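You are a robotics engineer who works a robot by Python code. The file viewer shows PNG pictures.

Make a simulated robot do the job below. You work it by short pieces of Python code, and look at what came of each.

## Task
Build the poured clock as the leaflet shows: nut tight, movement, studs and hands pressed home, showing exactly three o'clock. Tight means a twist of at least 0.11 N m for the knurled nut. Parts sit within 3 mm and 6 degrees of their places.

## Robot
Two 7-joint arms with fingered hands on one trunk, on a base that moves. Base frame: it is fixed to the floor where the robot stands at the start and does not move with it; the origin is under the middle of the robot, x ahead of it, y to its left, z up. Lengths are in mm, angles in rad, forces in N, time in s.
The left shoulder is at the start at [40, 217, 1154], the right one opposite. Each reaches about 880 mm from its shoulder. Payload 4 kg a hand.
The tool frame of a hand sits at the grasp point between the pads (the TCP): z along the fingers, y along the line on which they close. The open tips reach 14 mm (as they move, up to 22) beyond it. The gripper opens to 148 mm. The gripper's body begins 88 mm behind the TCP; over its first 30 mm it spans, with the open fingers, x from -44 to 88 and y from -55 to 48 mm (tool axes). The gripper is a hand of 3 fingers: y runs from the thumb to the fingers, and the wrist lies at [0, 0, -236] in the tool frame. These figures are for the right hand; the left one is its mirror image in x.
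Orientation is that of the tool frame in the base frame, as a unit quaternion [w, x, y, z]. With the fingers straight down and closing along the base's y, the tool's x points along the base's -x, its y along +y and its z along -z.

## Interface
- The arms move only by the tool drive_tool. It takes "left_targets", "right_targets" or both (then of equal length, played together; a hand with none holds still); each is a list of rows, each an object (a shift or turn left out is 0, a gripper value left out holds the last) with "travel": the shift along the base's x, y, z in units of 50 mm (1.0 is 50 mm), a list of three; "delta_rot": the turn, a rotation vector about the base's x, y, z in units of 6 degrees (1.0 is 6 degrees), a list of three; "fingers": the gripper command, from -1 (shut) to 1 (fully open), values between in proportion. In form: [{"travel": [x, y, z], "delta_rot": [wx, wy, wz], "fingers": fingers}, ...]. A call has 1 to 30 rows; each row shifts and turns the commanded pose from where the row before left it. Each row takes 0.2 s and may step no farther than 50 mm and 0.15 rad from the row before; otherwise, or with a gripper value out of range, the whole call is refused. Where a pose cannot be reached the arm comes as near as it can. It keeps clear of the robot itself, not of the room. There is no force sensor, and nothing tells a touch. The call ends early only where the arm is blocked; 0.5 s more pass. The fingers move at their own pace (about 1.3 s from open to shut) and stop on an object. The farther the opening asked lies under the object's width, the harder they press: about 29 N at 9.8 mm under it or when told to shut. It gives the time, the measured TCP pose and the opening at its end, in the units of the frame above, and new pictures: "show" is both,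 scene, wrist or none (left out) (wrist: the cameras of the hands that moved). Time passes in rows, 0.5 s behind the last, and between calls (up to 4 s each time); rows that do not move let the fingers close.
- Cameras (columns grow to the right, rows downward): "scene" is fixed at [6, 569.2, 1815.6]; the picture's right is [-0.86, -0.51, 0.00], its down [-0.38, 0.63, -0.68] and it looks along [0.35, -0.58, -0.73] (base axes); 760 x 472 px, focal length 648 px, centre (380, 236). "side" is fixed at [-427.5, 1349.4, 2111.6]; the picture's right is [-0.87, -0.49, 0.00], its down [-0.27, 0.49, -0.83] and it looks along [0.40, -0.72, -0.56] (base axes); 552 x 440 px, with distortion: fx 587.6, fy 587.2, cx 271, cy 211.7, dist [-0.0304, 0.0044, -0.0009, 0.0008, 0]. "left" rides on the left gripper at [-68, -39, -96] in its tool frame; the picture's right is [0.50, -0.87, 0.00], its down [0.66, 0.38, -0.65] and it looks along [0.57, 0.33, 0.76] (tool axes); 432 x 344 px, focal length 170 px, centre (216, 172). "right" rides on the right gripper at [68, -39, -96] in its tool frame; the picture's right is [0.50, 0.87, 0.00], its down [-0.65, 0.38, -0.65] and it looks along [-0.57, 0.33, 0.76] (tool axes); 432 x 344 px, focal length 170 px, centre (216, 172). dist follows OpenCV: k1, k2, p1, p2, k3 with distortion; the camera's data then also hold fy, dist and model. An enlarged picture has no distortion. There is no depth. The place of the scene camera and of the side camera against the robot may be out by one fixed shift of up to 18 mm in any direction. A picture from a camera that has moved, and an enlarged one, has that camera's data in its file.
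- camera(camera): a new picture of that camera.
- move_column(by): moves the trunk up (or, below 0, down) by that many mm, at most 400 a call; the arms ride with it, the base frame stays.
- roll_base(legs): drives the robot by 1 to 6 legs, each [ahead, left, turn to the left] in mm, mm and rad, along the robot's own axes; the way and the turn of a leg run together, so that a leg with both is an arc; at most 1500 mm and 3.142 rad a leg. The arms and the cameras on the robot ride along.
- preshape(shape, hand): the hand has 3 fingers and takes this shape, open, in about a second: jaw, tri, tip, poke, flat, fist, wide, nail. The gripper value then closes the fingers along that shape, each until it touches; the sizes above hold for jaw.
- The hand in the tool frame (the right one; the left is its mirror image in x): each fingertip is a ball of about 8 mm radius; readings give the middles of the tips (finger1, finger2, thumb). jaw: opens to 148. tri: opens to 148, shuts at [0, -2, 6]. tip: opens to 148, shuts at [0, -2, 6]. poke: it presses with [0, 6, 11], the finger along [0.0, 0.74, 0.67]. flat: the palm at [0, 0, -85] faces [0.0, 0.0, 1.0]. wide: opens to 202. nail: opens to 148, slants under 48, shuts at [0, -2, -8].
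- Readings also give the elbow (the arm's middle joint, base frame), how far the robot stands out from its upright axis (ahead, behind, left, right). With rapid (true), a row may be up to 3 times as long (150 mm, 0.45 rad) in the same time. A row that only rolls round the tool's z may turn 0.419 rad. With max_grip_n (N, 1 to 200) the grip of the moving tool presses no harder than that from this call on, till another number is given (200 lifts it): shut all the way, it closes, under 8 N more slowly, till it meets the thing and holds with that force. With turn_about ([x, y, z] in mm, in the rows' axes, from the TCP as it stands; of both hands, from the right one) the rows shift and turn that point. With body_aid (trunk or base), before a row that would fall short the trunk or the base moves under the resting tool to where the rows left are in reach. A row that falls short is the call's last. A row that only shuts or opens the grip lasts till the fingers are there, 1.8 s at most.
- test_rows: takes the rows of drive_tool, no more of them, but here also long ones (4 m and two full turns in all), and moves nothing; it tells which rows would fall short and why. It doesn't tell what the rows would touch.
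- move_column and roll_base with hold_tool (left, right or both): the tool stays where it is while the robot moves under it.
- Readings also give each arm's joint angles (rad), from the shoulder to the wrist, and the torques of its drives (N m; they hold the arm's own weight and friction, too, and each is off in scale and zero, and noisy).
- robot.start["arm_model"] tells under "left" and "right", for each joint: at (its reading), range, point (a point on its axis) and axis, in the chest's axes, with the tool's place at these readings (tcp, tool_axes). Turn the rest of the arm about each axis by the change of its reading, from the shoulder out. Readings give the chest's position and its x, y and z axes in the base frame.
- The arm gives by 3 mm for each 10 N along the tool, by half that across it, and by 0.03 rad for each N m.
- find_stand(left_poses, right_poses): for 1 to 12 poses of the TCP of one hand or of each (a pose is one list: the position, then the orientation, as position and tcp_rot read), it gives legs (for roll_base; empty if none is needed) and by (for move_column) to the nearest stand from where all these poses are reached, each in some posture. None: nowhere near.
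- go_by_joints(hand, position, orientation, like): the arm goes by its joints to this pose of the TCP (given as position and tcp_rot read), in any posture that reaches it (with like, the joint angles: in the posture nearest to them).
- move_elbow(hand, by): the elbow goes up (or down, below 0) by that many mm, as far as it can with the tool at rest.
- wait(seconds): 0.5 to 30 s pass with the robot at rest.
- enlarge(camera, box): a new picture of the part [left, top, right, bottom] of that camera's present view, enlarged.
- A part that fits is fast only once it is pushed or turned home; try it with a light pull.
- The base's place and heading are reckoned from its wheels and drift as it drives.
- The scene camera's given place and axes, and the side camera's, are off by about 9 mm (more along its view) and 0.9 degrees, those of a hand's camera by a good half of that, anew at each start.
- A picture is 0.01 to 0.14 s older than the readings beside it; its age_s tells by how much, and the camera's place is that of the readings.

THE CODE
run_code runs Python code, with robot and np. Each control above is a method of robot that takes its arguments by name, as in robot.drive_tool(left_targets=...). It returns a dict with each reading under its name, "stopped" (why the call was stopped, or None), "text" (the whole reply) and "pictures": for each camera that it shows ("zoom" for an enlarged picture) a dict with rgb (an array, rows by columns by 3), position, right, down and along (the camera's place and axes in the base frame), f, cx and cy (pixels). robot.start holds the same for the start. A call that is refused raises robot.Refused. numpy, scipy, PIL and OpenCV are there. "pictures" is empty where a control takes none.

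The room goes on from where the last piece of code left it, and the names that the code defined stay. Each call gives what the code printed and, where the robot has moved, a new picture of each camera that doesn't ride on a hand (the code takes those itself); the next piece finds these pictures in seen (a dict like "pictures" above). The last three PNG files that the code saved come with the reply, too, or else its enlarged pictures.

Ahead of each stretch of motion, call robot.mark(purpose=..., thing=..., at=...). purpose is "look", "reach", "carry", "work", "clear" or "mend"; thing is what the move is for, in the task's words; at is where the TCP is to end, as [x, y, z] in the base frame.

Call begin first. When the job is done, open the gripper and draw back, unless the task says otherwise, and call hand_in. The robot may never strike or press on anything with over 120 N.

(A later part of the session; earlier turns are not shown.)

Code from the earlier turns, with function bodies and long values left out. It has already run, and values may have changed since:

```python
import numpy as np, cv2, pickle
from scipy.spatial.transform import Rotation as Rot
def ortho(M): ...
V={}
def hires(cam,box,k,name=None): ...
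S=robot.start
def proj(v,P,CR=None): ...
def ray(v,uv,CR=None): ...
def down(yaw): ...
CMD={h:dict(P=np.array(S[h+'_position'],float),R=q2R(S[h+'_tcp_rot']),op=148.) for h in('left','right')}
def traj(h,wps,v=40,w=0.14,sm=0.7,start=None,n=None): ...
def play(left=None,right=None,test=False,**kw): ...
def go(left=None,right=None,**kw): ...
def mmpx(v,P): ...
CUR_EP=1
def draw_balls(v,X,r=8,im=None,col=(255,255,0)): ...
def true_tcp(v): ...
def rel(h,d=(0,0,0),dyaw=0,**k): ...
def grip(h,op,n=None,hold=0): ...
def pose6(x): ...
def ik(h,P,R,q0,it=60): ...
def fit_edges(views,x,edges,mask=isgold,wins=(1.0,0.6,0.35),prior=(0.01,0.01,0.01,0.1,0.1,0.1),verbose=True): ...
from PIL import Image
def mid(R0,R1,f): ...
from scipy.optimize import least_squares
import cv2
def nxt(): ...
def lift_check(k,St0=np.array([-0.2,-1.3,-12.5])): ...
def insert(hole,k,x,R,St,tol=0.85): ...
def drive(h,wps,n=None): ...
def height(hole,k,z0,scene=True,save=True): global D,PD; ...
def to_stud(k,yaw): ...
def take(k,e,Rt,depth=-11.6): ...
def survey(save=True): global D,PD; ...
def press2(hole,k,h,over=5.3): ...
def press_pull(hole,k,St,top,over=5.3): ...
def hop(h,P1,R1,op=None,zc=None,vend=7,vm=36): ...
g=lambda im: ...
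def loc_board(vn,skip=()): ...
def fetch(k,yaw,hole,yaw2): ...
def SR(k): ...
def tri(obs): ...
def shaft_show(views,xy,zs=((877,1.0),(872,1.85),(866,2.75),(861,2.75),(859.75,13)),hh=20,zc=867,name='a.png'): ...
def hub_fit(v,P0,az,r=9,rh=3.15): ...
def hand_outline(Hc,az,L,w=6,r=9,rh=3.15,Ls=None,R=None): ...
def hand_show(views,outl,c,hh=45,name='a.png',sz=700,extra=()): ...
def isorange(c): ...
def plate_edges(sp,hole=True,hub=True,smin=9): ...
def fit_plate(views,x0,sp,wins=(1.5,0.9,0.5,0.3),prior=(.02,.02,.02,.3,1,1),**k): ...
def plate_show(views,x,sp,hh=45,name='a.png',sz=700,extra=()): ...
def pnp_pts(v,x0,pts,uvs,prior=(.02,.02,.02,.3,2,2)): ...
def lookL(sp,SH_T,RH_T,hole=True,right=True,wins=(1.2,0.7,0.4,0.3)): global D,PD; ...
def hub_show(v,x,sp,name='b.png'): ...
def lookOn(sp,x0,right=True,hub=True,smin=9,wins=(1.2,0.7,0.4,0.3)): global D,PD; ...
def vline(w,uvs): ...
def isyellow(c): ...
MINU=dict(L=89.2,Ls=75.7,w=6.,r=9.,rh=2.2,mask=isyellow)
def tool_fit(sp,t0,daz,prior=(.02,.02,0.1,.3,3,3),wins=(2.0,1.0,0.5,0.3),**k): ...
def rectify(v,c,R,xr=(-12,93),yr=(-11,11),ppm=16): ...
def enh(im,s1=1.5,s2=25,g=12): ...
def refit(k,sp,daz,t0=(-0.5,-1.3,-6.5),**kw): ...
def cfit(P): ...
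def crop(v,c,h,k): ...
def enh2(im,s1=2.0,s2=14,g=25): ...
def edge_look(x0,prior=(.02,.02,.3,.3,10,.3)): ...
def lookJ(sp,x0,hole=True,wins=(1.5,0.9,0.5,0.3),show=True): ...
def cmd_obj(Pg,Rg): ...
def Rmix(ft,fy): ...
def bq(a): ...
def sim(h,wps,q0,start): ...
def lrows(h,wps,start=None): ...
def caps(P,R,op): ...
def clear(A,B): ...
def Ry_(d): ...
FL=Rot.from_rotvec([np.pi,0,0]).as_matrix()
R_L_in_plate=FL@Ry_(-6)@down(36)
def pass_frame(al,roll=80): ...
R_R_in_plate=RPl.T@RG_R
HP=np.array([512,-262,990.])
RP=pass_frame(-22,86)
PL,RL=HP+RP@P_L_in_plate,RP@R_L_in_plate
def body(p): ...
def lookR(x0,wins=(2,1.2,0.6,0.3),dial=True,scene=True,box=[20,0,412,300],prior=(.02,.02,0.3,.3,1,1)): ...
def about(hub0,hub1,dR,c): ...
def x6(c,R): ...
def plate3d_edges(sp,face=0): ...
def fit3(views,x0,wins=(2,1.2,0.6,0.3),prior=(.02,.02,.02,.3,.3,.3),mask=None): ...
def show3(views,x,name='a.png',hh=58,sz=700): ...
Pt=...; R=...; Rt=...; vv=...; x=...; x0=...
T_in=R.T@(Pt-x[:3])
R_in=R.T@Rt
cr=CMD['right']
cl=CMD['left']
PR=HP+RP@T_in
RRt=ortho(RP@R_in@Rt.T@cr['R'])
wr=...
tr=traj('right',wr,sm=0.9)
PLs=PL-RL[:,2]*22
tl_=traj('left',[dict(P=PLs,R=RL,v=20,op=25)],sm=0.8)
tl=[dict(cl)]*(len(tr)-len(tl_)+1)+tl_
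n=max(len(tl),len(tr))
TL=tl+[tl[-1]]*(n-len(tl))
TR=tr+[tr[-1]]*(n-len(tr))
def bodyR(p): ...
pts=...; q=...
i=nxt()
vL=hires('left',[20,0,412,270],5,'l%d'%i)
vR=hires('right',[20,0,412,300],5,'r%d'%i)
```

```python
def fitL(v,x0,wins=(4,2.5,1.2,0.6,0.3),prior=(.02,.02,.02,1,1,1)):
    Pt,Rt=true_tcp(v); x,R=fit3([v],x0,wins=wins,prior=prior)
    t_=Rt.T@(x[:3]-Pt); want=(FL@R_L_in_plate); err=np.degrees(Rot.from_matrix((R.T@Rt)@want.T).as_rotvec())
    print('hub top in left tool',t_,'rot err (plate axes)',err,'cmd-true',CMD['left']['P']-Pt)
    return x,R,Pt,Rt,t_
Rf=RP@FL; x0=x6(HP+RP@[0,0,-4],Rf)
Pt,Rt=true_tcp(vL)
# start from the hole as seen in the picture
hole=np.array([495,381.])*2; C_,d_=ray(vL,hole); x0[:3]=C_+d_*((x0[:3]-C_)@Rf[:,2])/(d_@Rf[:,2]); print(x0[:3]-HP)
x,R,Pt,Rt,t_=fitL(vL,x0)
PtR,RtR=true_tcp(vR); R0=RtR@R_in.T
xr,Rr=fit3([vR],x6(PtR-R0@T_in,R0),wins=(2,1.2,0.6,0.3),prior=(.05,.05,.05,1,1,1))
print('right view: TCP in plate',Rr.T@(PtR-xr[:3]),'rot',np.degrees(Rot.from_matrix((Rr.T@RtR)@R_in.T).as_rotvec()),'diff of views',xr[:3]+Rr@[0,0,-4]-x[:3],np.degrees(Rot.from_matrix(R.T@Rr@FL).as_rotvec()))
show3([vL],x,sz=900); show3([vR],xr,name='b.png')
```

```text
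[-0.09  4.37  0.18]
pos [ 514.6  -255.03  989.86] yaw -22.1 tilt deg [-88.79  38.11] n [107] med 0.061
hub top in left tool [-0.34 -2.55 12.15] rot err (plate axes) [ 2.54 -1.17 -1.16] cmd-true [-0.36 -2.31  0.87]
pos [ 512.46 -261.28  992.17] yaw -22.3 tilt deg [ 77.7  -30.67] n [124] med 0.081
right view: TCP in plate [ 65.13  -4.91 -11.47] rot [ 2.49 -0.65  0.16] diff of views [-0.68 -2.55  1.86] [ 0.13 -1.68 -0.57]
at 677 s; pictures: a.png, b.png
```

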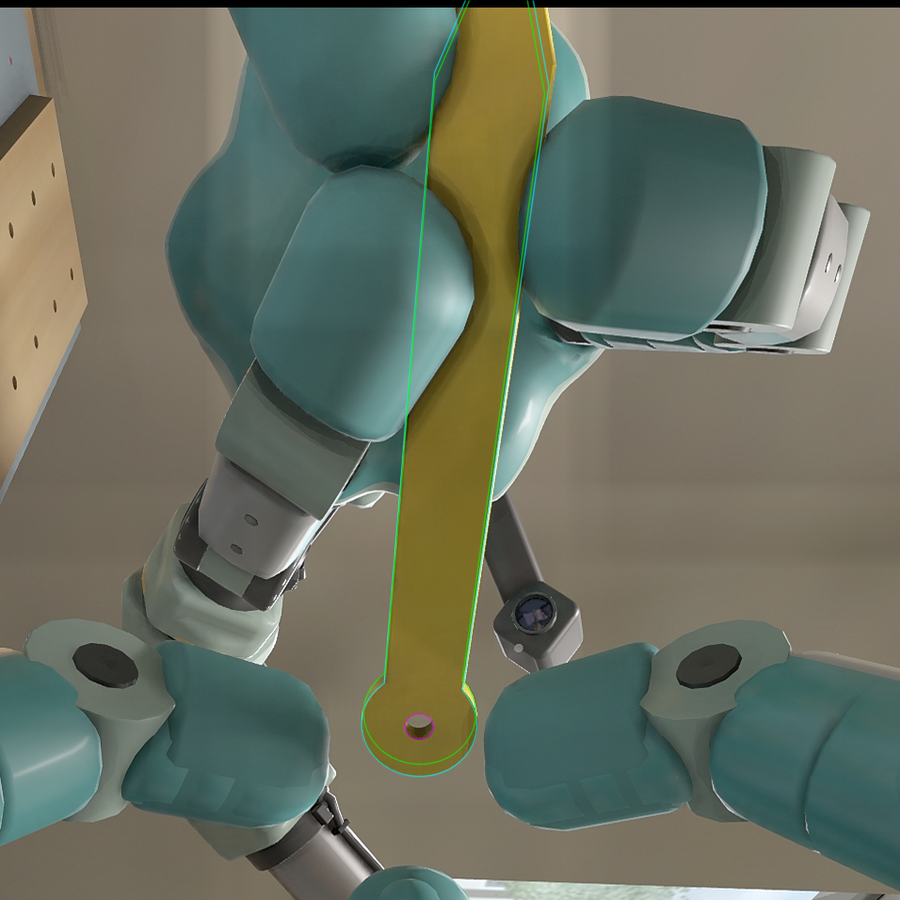

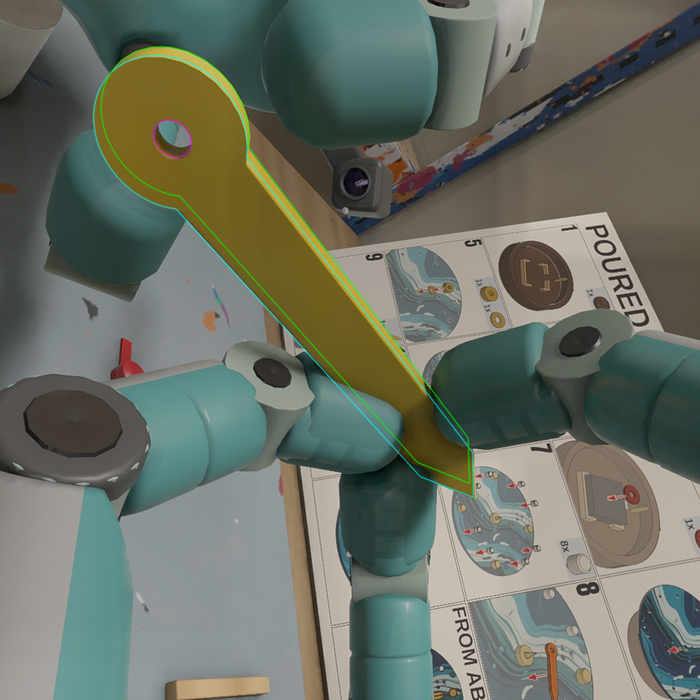

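```python
TGL=np.array([-0.6,-1.4,-8.8]); want=FL@R_L_in_plate
Rg=mid(Rt,R@want,0.6); Pg=x[:3]-Rg@(TGL+[0,0,0.8]); c=CMD['left']
m=dict(P=c['P']+(Pg-Pt),R=ortho(Rg@Rt.T@c['R'])); print(m['P']-c['P'])
t=traj('left',[dict(P=m['P']-m['R'][:,2]*11,R=m['R'],v=9),dict(P=m['P'],v=6)],sm=0.5)
for a in t: a['op']=25
robot.mark(purpose='reach',thing='yellow minute hand (hub, from its other side)',at=[float(q) for q in m['P']])
r=go(left=t); print(len(t),S['left_opening'],S['right_opening'])
i=nxt(); vL=hires('left',[20,0,412,270],5,'l%d'%i); vR=hires('right',[20,0,412,300],5,'r%d'%i)
for w_ in (vL,vR): w_['ep']=CUR_EP; w_['e']=np.zeros(6)
ymask=lambda c:(c[...,0]>c[...,2]*1.25)&(c[...,1]>c[...,0]*0.72)&(c[...,1]<c[...,0]*1.0)
x,R,Pt,Rt,t_=fitL(vL,x)
show3([vL],x,sz=900); Image.fromarray(cv2.resize(vR['rgb'],(1176,900),interpolation=cv2.INTER_AREA)).save('b.png')
```

```text
[ -5.19 -19.32   2.72]
5 25.2 6.6
pos [ 514.46 -254.41  991.32] yaw -22.3 tilt deg [-87.35  37.35] n [107] med 0.063
hub top in left tool [-0.26 -1.78 -8.87] rot err (plate axes) [-0.56 -0.39 -0.26] cmd-true [-0.   -2.05 -0.15]
at 679 s; pictures: scene, side, a.png, b.png
```

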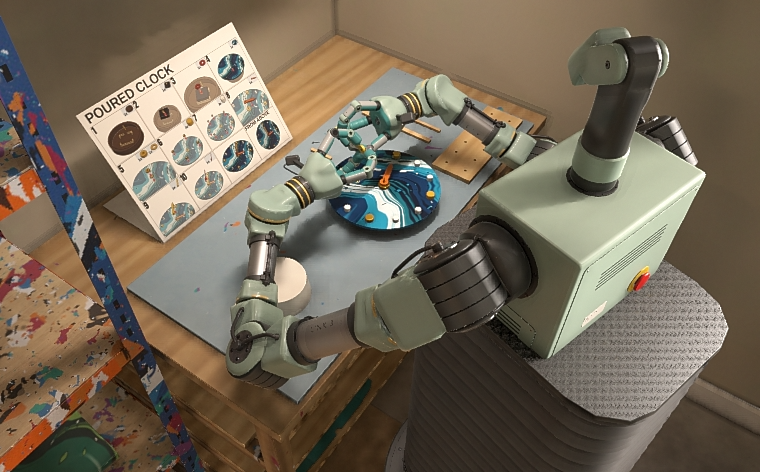

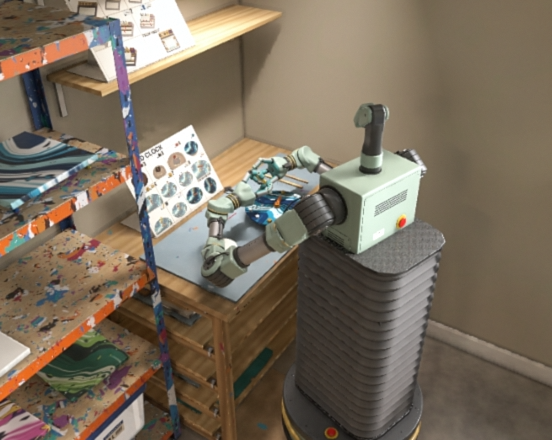

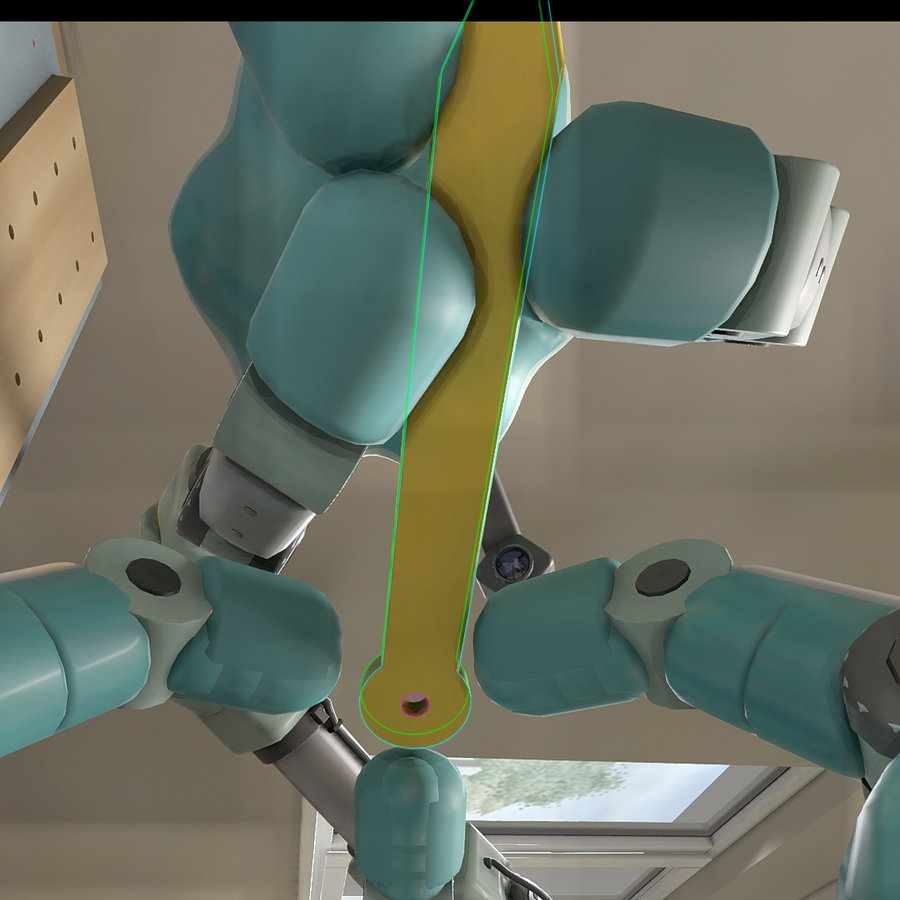

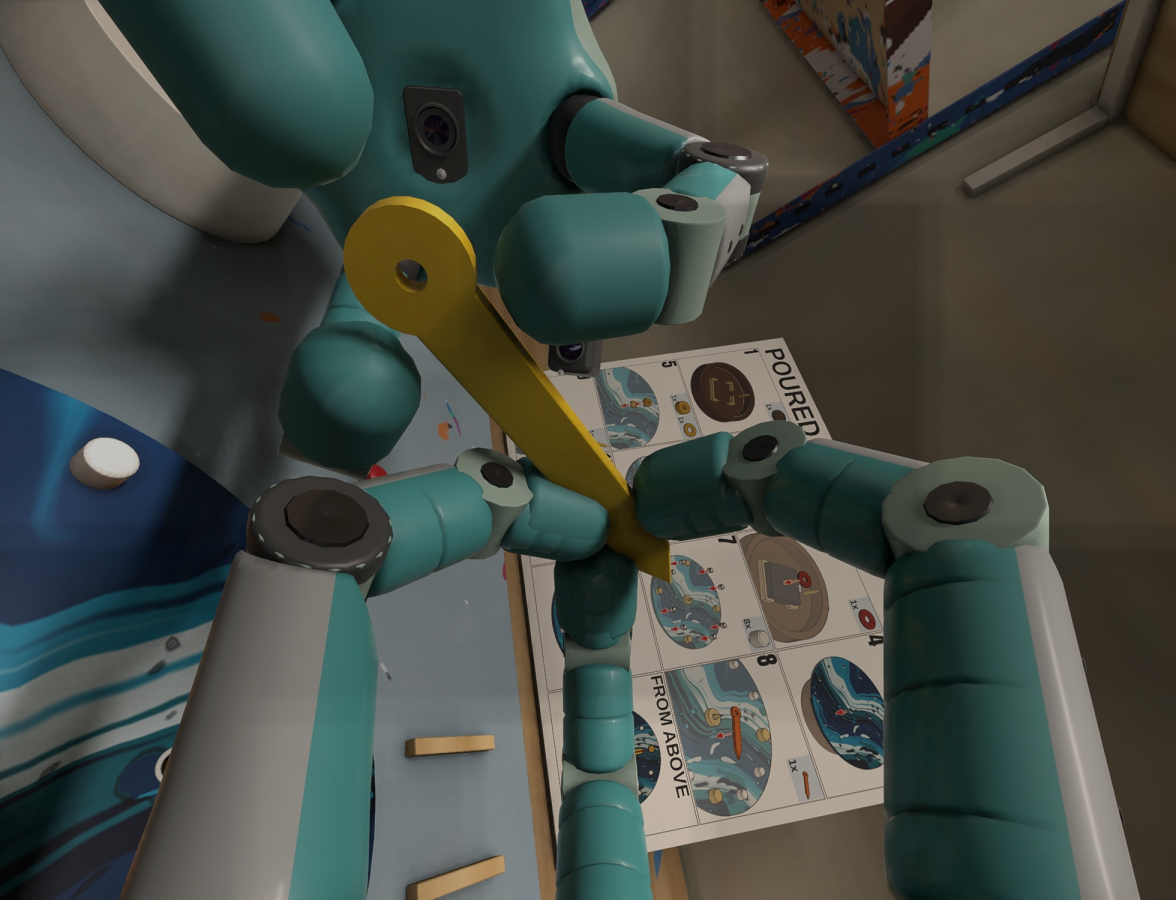

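```python
x1,R1_=fit_plate([vL],x,dict(MINU,mask=ymask),wins=(1.2,0.8,0.5,0.3),prior=(.02,.02,.02,1,1,1))
print('in tool',Rt.T@(x1[:3]-Pt),np.degrees(Rot.from_matrix((R1_.T@Rt)@want.T).as_rotvec()))
hub_show(vL,x1,MINU,name='a.png')
PtR,RtR=true_tcp(vR)
xr,Rr=fit_edges([vR],xr,plate3d_edges(MINU),mask=ymask,wins=(2,1.2,0.6,0.3),prior=(.05,.05,.05,1,1,1))
# the left fingertips as the left fit puts them on the plate, drawn in the right view
r_=25.2/2+8; tips=np.array([[r_*np.cos(a),r_*np.sin(a),-10.7] for a in np.radians([30,150,270])])+[-0.3,-1.3,0]
inpl=(Pt+tips@Rt.T-x1[:3])@R1_; print(inpl)
Rrf=Rr@FL; W=xr[:3]+Rr@[0,0,-4]+inpl@Rrf.T
im=draw_balls(vR,W,8); Image.fromarray(im[100:850,350:1250]).save('b.png'); show3([vR],xr,name='c.png')
```

```text
pos [ 515.08 -254.    991.22] yaw -20.4 tilt deg [-86.54  34.26] n [106] med 0.044
in tool [-0.67 -2.03 -9.44] [-2.47  1.19 -0.51]
pos [ 512.11 -261.62  992.36] yaw -22.2 tilt deg [ 80.12 -31.24] n [125] med 0.062
[[-21.26  -1.62  -0.45]
 [  7.68  19.19   1.07]
 [ 11.1  -16.27   2.91]]
at 679 s; pictures: a.png, b.png, c.png
```

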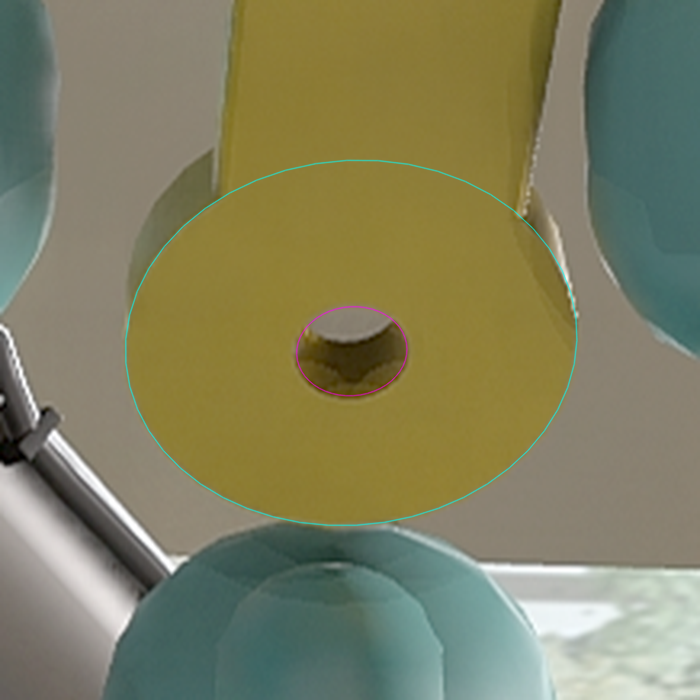

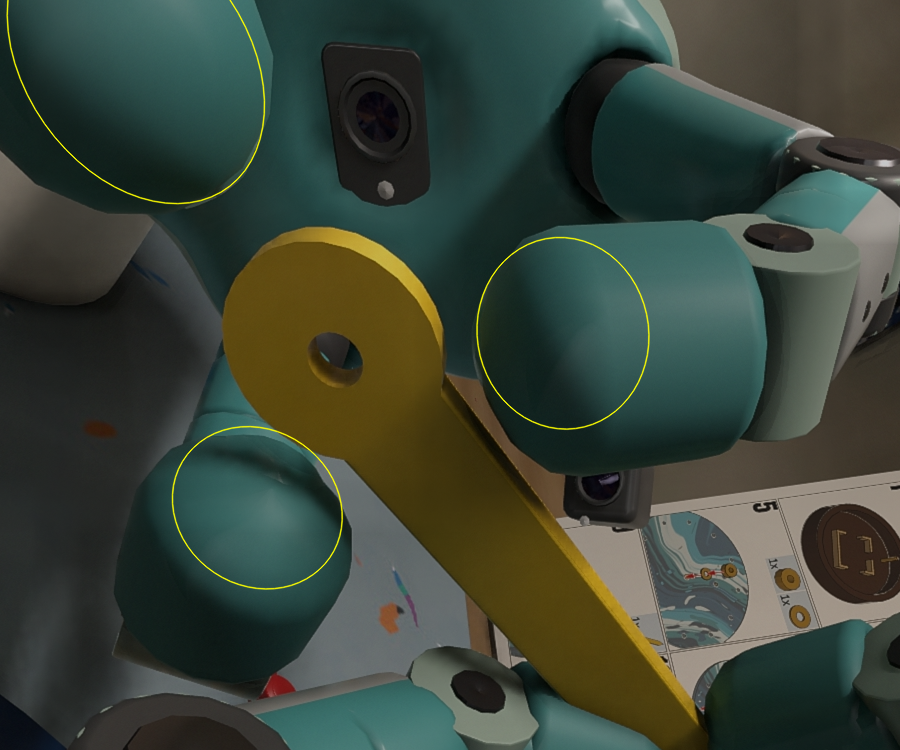

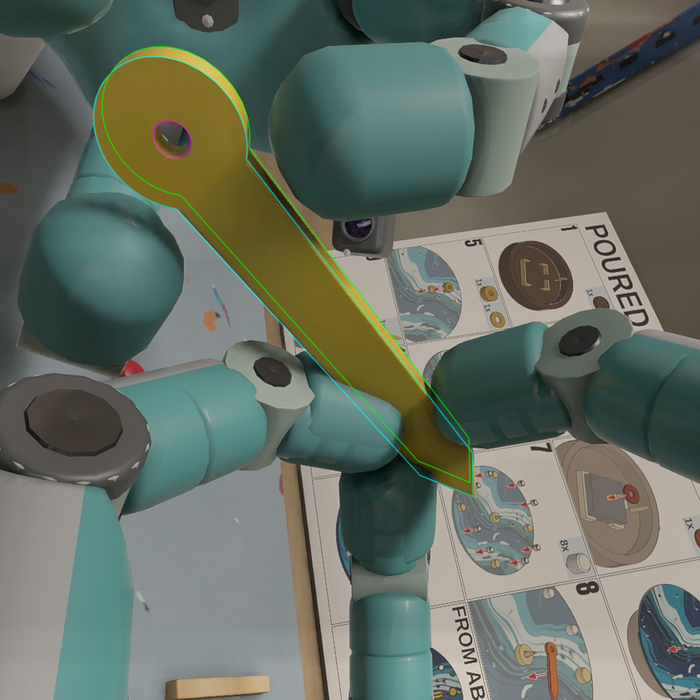

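```python
grip('left',0,n=5); print(S['left_opening'],S['left_fingertips'],S['right_opening'])
robot.mark(purpose='clear',thing='yellow minute hand (right hand lets go)',at=[float(q) for q in CMD['right']['P']-CMD['right']['R'][:,2]*30])
grip('right',27); print(S['left_opening'],S['right_opening'])
zr=CMD['right']['R'][:,2]
drive('right',[rel('right',-zr*a,op=27) for a in (5,15,30)]); print(S['left_opening'])
i=nxt(); vL=hires('left',[20,0,412,270],5,'l%d'%i); vL['ep']=CUR_EP; vL['e']=np.zeros(6); Pt,Rt=true_tcp(vL)
x,R=fit_plate([vL],x1,dict(MINU,mask=ymask),wins=(5,3,2,1.2,0.6,0.3),prior=(.05,.05,.05,1,1,1))
print('in tool',Rt.T@(x[:3]-Pt),np.degrees(Rot.from_matrix((R.T@Rt)@want.T).as_rotvec()))
plate_show([vL],x,MINU,hh=58,sz=900); hub_show(vL,x,MINU)
```

```text
14.6 [[-13.0, 7.2, -8.8], [11.9, 6.8, -8.5], [-0.3, -15.7, -7.9]] 6.7
13.7 27.7
13.4
pos [ 504.18 -262.88  992.16] yaw 2.3 tilt deg [-93.37   6.53] n [47] med 0.092
in tool [5.08 3.12 2.13] [-0.82 18.78 -4.2 ]
at 682 s; pictures: scene, side, a.png, b.png
```

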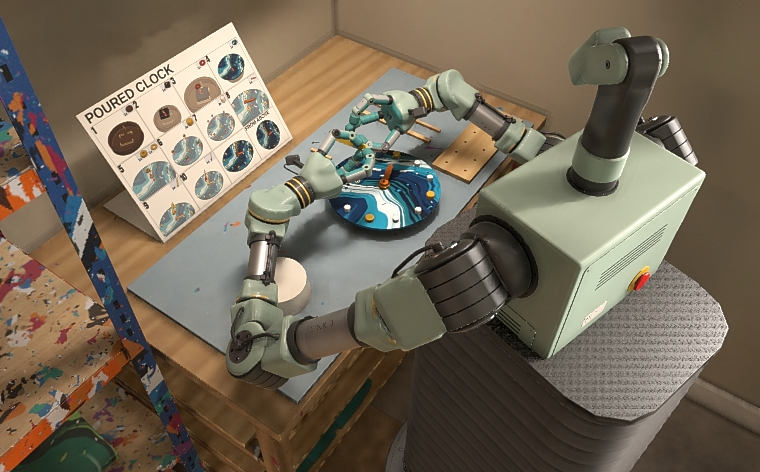

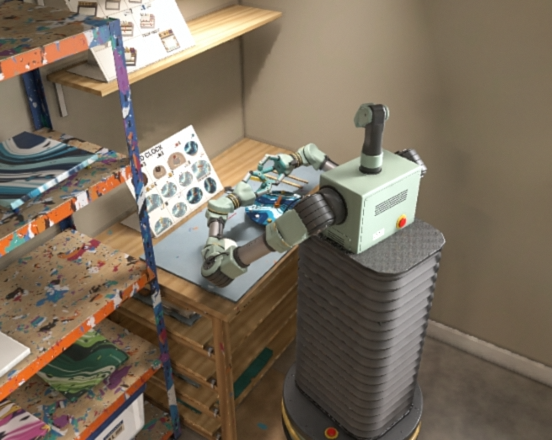

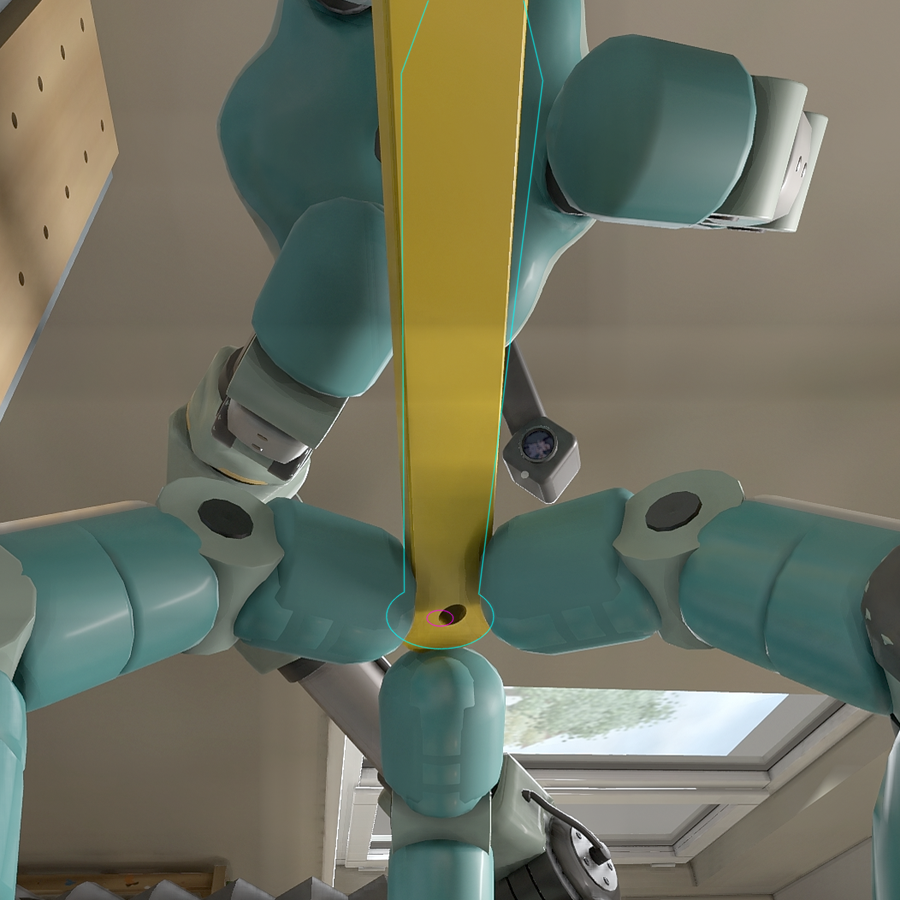

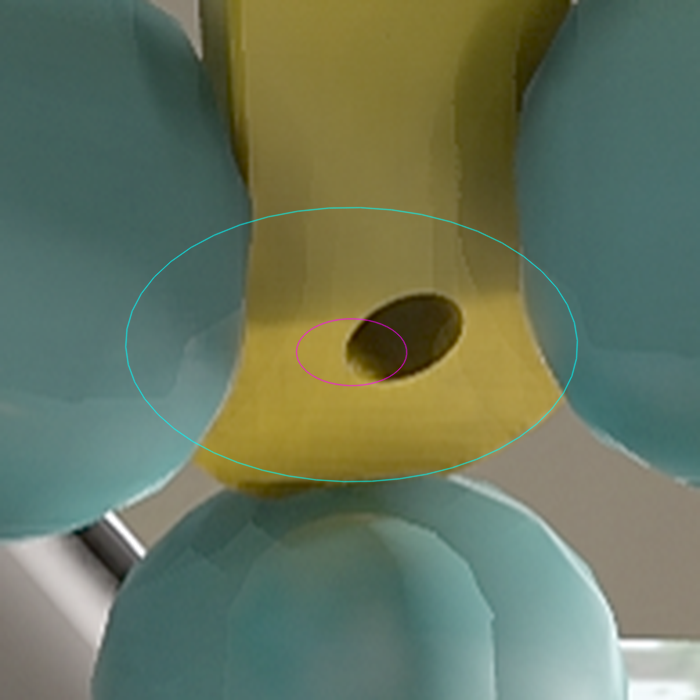

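```python
vR=hires('right',[20,0,412,300],5,'r%d'%i); vR['ep']=CUR_EP; vR['e']=np.zeros(6)
best=None
for roll_ in (12,20,28):
  for pit in (-14,-8,-2):
    R0=Rt@down(30).T@Rot.from_euler('xy',[roll_,pit],degrees=True).as_matrix()
    x0=x6(Pt+Rt@np.array([-0.8,-2.0,-8.0]),R0)
    import io,contextlib
    with contextlib.redirect_stdout(io.StringIO()) as so:
        xx,Rr_=fit_edges([vL],x0,plate3d_edges(MINU),mask=ymask,wins=(3,2,1.2,0.6,0.3),prior=(.05,.05,.05,1,1,1))
    t_=Rt.T@(xx[:3]-Pt); e_=Rot.from_matrix(down(30)@Rt.T@Rr_).as_euler('xyz',degrees=True); print(roll_,pit,t_,e_,so.getvalue().split(' n ')[1].strip())
    nn=int(so.getvalue().split(' n [')[1].split(']')[0]); med=float(so.getvalue().split('med')[1]); sc_=med/nn**2
    if best is None or sc_<best[0]: best=(sc_,xx,Rr_)
_,x,R=best
show3([vL,vR],x,sz=800); hub_show(vL,x,MINU)
```

```text
12 -14 [ 0.32 -1.92 -4.92] [19.72 -8.74  0.67] [99] med 0.021
12 -8 [ 0.31 -1.92 -4.94] [19.76 -8.73  0.66] [99] med 0.020
12 -2 [-0.93 -4.47 -6.39] [48.07 -8.99  0.55] [82] med 0.028
20 -14 [ 0.4  -1.87 -4.83] [19.79 -8.8   0.66] [99] med 0.019
20 -8 [ 0.41 -1.86 -4.81] [19.71 -8.81  0.66] [99] med 0.017
20 -2 [ 0.39 -1.87 -4.84] [19.75 -8.78  0.65] [99] med 0.020
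28 -14 [ 0.41 -1.86 -4.82] [19.63 -8.79  0.66] [99] med 0.019
28 -8 [ 0.49 -1.81 -4.7 ] [19.71 -8.83  0.65] [99] med 0.018
28 -2 [-0.99 -4.51 -6.43] [47.99 -8.92  0.56] [78] med 0.025
at 682 s; pictures: a.png, b.png
```

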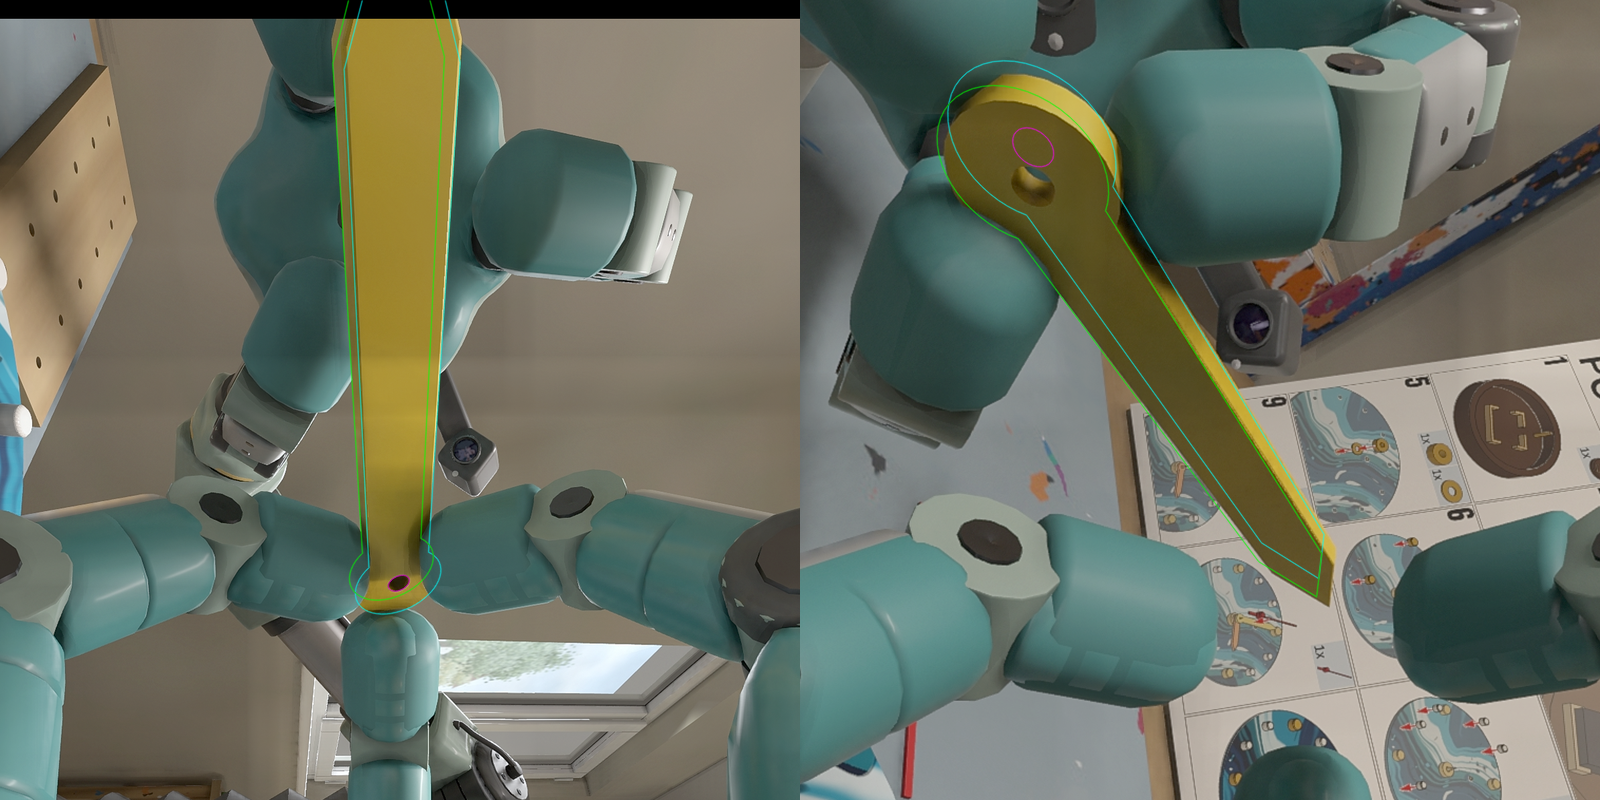

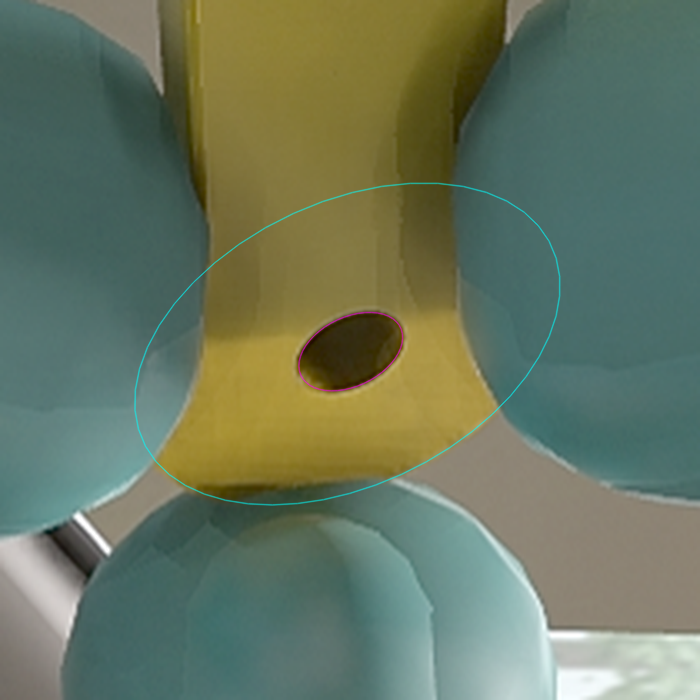

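```python
xL,RLp=x.copy(),R.copy()
PtR,RtR=true_tcp(vR)
Rold=RLp@FL; x0=x6(xL[:3]+RLp@[0,0,-4],Rold)
hole=(np.array([1033-800,186.])-400)/400*int(58/mmpx(vR,xL[:3]+RLp[:,0]*40))+proj(vR,xL[:3]+RLp[:,0]*40)
C_,d_=ray(vR,hole); x0[:3]=C_+d_*((x0[:3]-C_)@d_); print(x0[:3]-xL[:3])
xr,Rr=fit_edges([vR],x0,plate3d_edges(MINU),mask=ymask,wins=(3,2,1.2,0.6,0.3),prior=(.02,.02,.02,1,1,1))
print('diff of views',xr[:3]+Rr@[0,0,-4]-xL[:3],np.degrees(Rot.from_matrix(RLp.T@Rr@FL).as_rotvec()))
print('right TCP in plate',Rr.T@(PtR-xr[:3]),'rot',np.degrees(Rot.from_matrix((Rr.T@RtR)@down(-60).T).as_rotvec()))
r_=13.4/2+8; tips=np.array([[r_*np.cos(a),r_*np.sin(a),-10.7] for a in np.radians([30,150,270])])+[-0.3,-1.3,0]
inpl=(Pt+tips@Rt.T-xL[:3])@RLp; print(inpl)
W=xr[:3]+Rr@[0,0,-4]+inpl@(Rr@FL).T
im=draw_balls(vR,W,8); c_=proj(vR,xr[:3]).astype(int); Image.fromarray(im[max(0,c_[1]-300):c_[1]+350,c_[0]-350:c_[0]+450]).save('b.png'); show3([vR],xr,name='a.png',sz=900)
# left hand in the old-top plate frame
PLp=FL@(RLp.T@(Pt+Rt@[-0.3,-1.3,0]-xL[:3]))+[0,0,-4]; RLq=FL@RLp.T@Rt; CL=caps(PLp,RLq,13.4)
for yaw_,sg in [(-60,-1),(0,1),(-120,1)]:
    for xg in (63,66):
        row=[]
        for ro,pi_ in [(0,0),(0,5),(8,0),(8,5),(-8,0),(-8,5)]:
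            Rr_=Rot.from_euler('xy',[ro,pi_],degrees=True).as_matrix()@down(yaw_); Pr=np.array([xg,sg*4.4,-2])-Rr_@np.array([0,0,-10.7])
            row.append(round(clear(caps(Pr,Rr_,30),CL),1))
        print(yaw_,xg,row)
```

```text
[ 0.61 -4.62 -1.11]
pos [ 513.36 -262.64  989.59] yaw -25.3 tilt deg [123.23 -34.76] n [95] med 0.035
diff of views [ 1.56 -1.52 -0.59] [23.15  0.63 -1.5 ]
right TCP in plate [55.97 22.94 19.57] rot [-39.86 -15.27  11.33]
[[-13.29   3.65   7.21]
 [  8.65  14.25  -0.2 ]
 [  8.36  -9.7    8.43]]
-60 63 [np.float64(-3.8), np.float64(-0.4), np.float64(-6.9), np.float64(-3.7), np.float64(-0.7), np.float64(2.6)]
-60 66 [np.float64(-2.5), np.float64(0.7), np.float64(-5.5), np.float64(-2.4), np.float64(0.5), np.float64(3.9)]
0 63 [np.float64(11.9), np.float64(14.6), np.float64(13.7), np.float64(16.4), np.float64(9.8), np.float64(12.5)]
0 66 [np.float64(13.4), np.float64(16.3), np.float64(15.3), np.float64(18.2), np.float64(11.3), np.float64(14.1)]
-120 63 [np.float64(11.9), np.float64(14.6), np.float64(13.7), np.float64(16.4), np.float64(9.8), np.float64(12.5)]
-120 66 [np.float64(13.4), np.float64(16.3), np.float64(15.3), np.float64(18.2), np.float64(11.3), np.float64(14.1)]
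at 682 s; pictures: b.png, a.png
```

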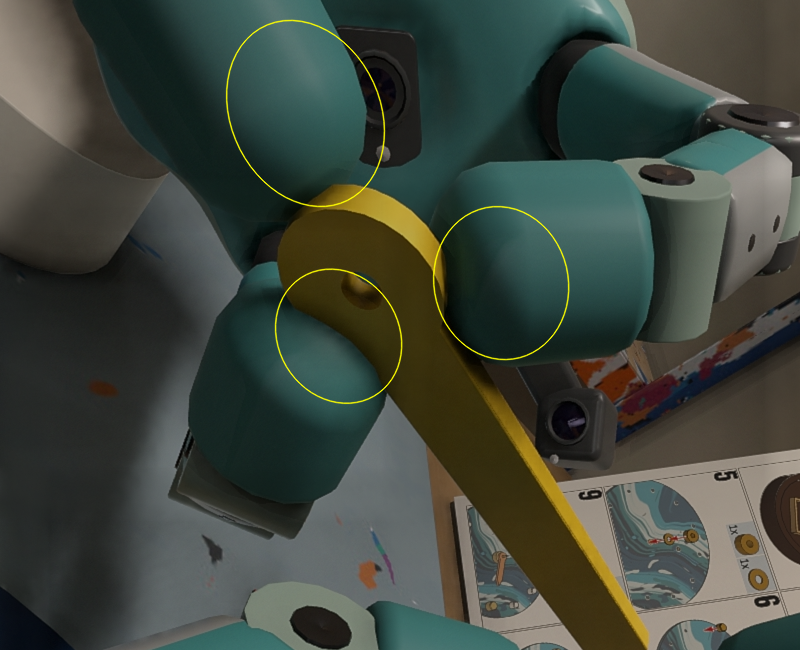

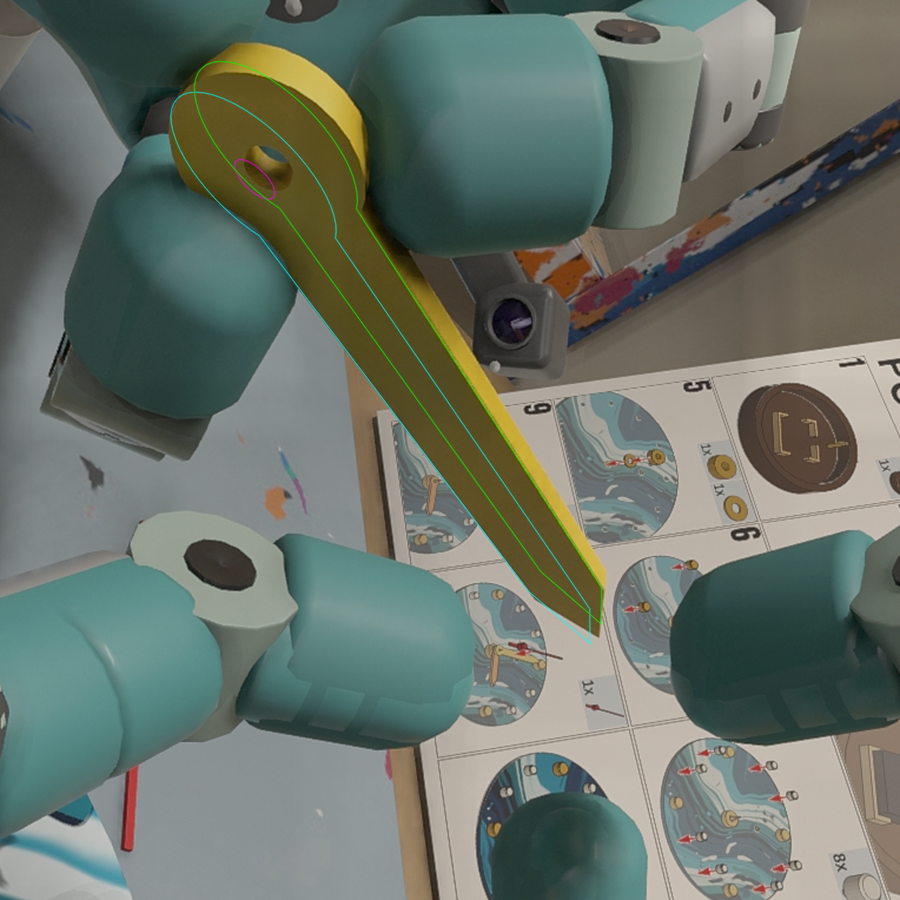

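```python
cc=xr[:3]+Rr[:,0]*40; hh_=int(58/mmpx(vR,cc)); cuv=proj(vR,cc)
toV=lambda p:(np.array(p,float)-450)/450*hh_+cuv
obs=np.array([toV(p) for p in [(267,168),(599,636),(536,598),(603,591)]]); mod=np.array([[0,0,0],[89.2,0,0],[75.7,-6,0],[75.7,6,0]])
x0=x6(xL[:3]+RLp@[0,0,-4],RLp@FL)
sol=least_squares(lambda p:np.r_[(proj(vR,p[:3]+mod@pose6(p).T)-obs).ravel(),(p-x0)*[.3,.3,.3,60,60,60]],x0); xr=sol.x; print(sol.fun[:8],xr-x0)
xr,Rr=fit_plate([vR],xr,dict(MINU,mask=ymask),wins=(0.7,0.5,0.3),prior=(.02,.02,.02,3,3,3))
print('diff of views',xr[:3]+Rr@[0,0,-4]-xL[:3],np.degrees(Rot.from_matrix(RLp.T@Rr@FL).as_rotvec()))
print('right TCP in plate',Rr.T@(PtR-xr[:3]),'rot',np.degrees(Rot.from_matrix((Rr.T@RtR)@down(-60).T).as_rotvec()))
W=xr[:3]+Rr@[0,0,-4]+inpl@(Rr@FL).T
im=draw_balls(vR,W,8); c_=proj(vR,xr[:3]).astype(int); Image.fromarray(im[max(0,c_[1]-300):c_[1]+350,c_[0]-350:c_[0]+450]).save('b.png'); show3([vR],xr,name='a.png',sz=900)
```

```text
[ 0.11  0.17  0.27  0.98 -1.84  0.02  1.34 -1.23] [ 0.61 -2.07  0.35  0.01  0.01 -0.01]
pos [ 511.12 -266.28  993.14] yaw -19.2 tilt deg [106.39 -19.61] n [141] med 0.054
diff of views [-0.83 -4.45  1.74] [ 2.8  -0.93  0.05]
right TCP in plate [56.96 11.79 25.37] rot [-19.64 -18.78   9.46]
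at 682 s; pictures: b.png, a.png
```

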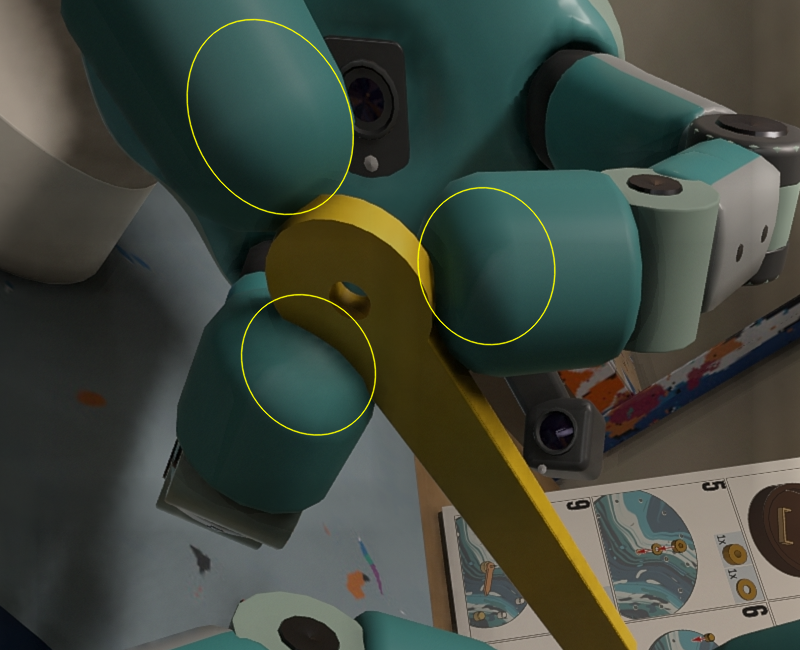

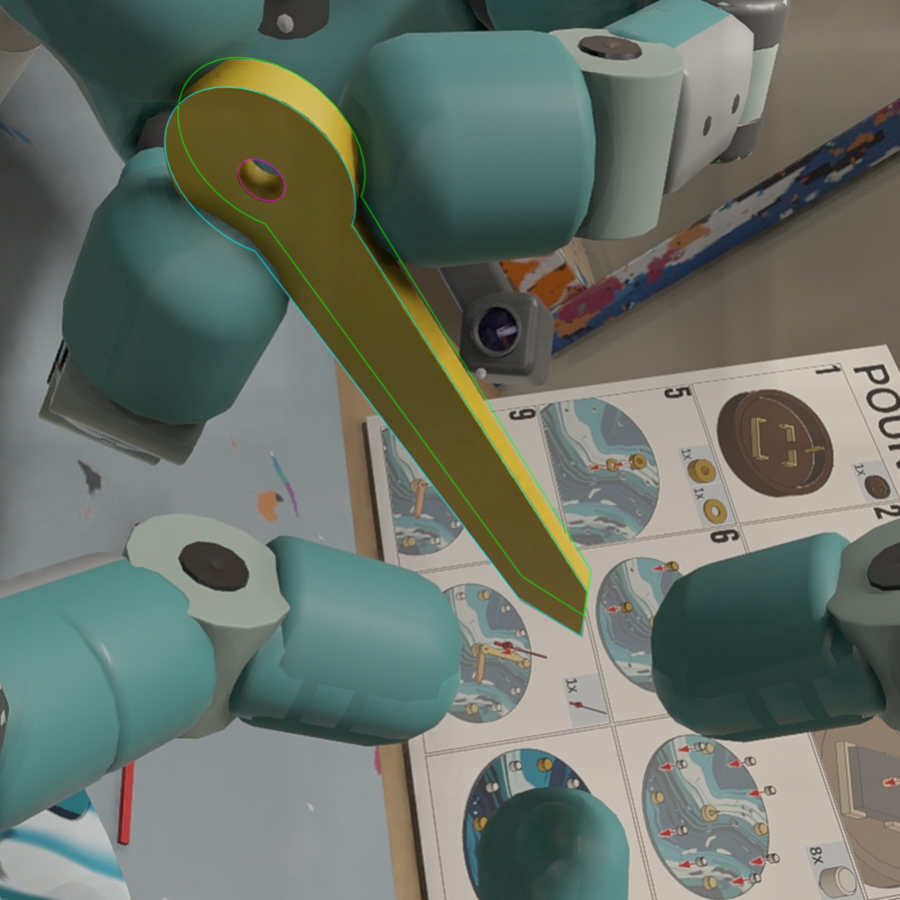

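```python
cr=CMD['right']; XG=62.
for ro,pi_ in [(0,0),(-8,-3),(-11,-3)]:
    Rin=Rot.from_euler('xy',[ro,pi_],degrees=True).as_matrix()@down(0); Tin=np.array([XG,5.2,-2.2])-Rin@np.array([-0.2,-1.2,-10.7])
    Pg=xr[:3]+Rr@Tin; Rg=Rr@Rin; m=dict(P=cr['P']+(Pg-PtR),R=ortho(Rg@RtR.T@cr['R']))
    wr=[dict(P=m['P']-m['R'][:,2]*24,R=mid(cr['R'],m['R'],0.9),op=32,w=0.135,v=20),dict(P=m['P']-m['R'][:,2]*12,R=m['R'],op=32,v=10)]
    t=traj('right',wr,sm=0.5); q=np.array(S['right_joint angles']); cl_=[]
    for a in t:
        q,pts,e=ik('right',a['P'],a['R'],q)
        Pa=PtR+(a['P']-cr['P']); Ra=a['R']@cr['R'].T@RtR; A=caps(Rr.T@(Pa-xr[:3]),Rr.T@Ra,a['op'])
        pl=(np.array([[s_,y_,-2] for s_ in range(0,88,4) for y_ in (-4,4)],float),np.full(44,2.5))
        cl_.append((round(clear(A,CL)),round(clear(A,pl))))
    print(ro,pi_,len(t),np.round(m['R'][:,2],2),np.round(q,2),np.round(pts[3]),np.round(pts[5]),cl_)
```

```text
0 0 10 [0.17 0.94 0.31] [ 0.76  0.05 -0.23  0.95  2.68 -1.88 -0.7 ] [ 258. -436.  911.] [ 531. -497.  915.] [(28, 25), (28, 23), (28, 22), (28, 21), (27, 20), (28, 19), (29, 18), (29, 15), (24, 10), (21, 8)]
-8 -3 9 [0.21 0.96 0.17] [ 0.76  0.1  -0.28  1.09  2.55 -1.78 -0.63] [ 250. -453.  911.] [ 523. -504.  949.] [(28, 25), (29, 24), (29, 22), (29, 21), (30, 20), (31, 19), (27, 17), (21, 11), (18, 8)]
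-11 -3 9 [0.2  0.97 0.12] [ 0.78  0.12 -0.3   1.1   2.53 -1.78 -0.6 ] [ 252. -459.  916.] [ 524. -506.  961.] [(28, 25), (29, 24), (30, 23), (30, 22), (31, 21), (30, 20), (27, 17), (21, 11), (17, 8)]
at 682 s; pictures: none, as the robot has not moved
```

```python
Rin=Rot.from_euler('xy',[-7,-2],degrees=True).as_matrix()@down(0); Tin=np.array([XG,5.2,-2.2])-Rin@np.array([-0.2,-1.2,-10.7])
Pg=xr[:3]+Rr@Tin; Rg=Rr@Rin; m=dict(P=cr['P']+(Pg-PtR),R=ortho(Rg@RtR.T@cr['R']))
wr=[dict(P=m['P']-m['R'][:,2]*26,R=mid(cr['R'],m['R'],0.9),op=33,w=0.135,v=20),dict(P=m['P']-m['R'][:,2]*14,R=m['R'],op=33,v=10)]
t=traj('right',wr,sm=0.5)
robot.mark(purpose='mend',thing='yellow minute hand (twisted in the left fingers; right takes the blade again)',at=[float(q) for q in m['P']])
r=go(right=t); print(S['left_opening'],S['right_opening'],S['right_elbow'])
def lookRp(x0,wins=(2.5,1.5,0.8,0.4,0.3),prior=(.02,.02,.02,3,3,3),name='a.png'):
    v=hires('right',[20,0,412,300],5,'r%d'%nxt()); v['ep']=CUR_EP; v['e']=np.zeros(6); P_,R_=true_tcp(v)
    x,R=fit_plate([v],x0,dict(MINU,mask=ymask),wins=wins,prior=prior)
    print('right TCP in plate',R.T@(P_-x[:3]),'rot',np.degrees(Rot.from_matrix((R.T@R_)@down(0).T).as_rotvec()))
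    show3([v],x,name=name,sz=900); return v,x,R,P_,R_
vR,xr2,Rr2,PtR,RtR=lookRp(xr); print('want',Tin)
```

```text
13.4 32.2 [249.7, -444.7, 911.8]
pos [ 512.28 -266.34  989.5 ] yaw -17.3 tilt deg [102.22 -16.74] n [135] med 0.060
right TCP in plate [60.23  7.09  1.73] rot [-2.27 -2.51 -0.63]
want [ 62.18   5.09 -12.97]
at 685 s; pictures: scene, side, a.png
```

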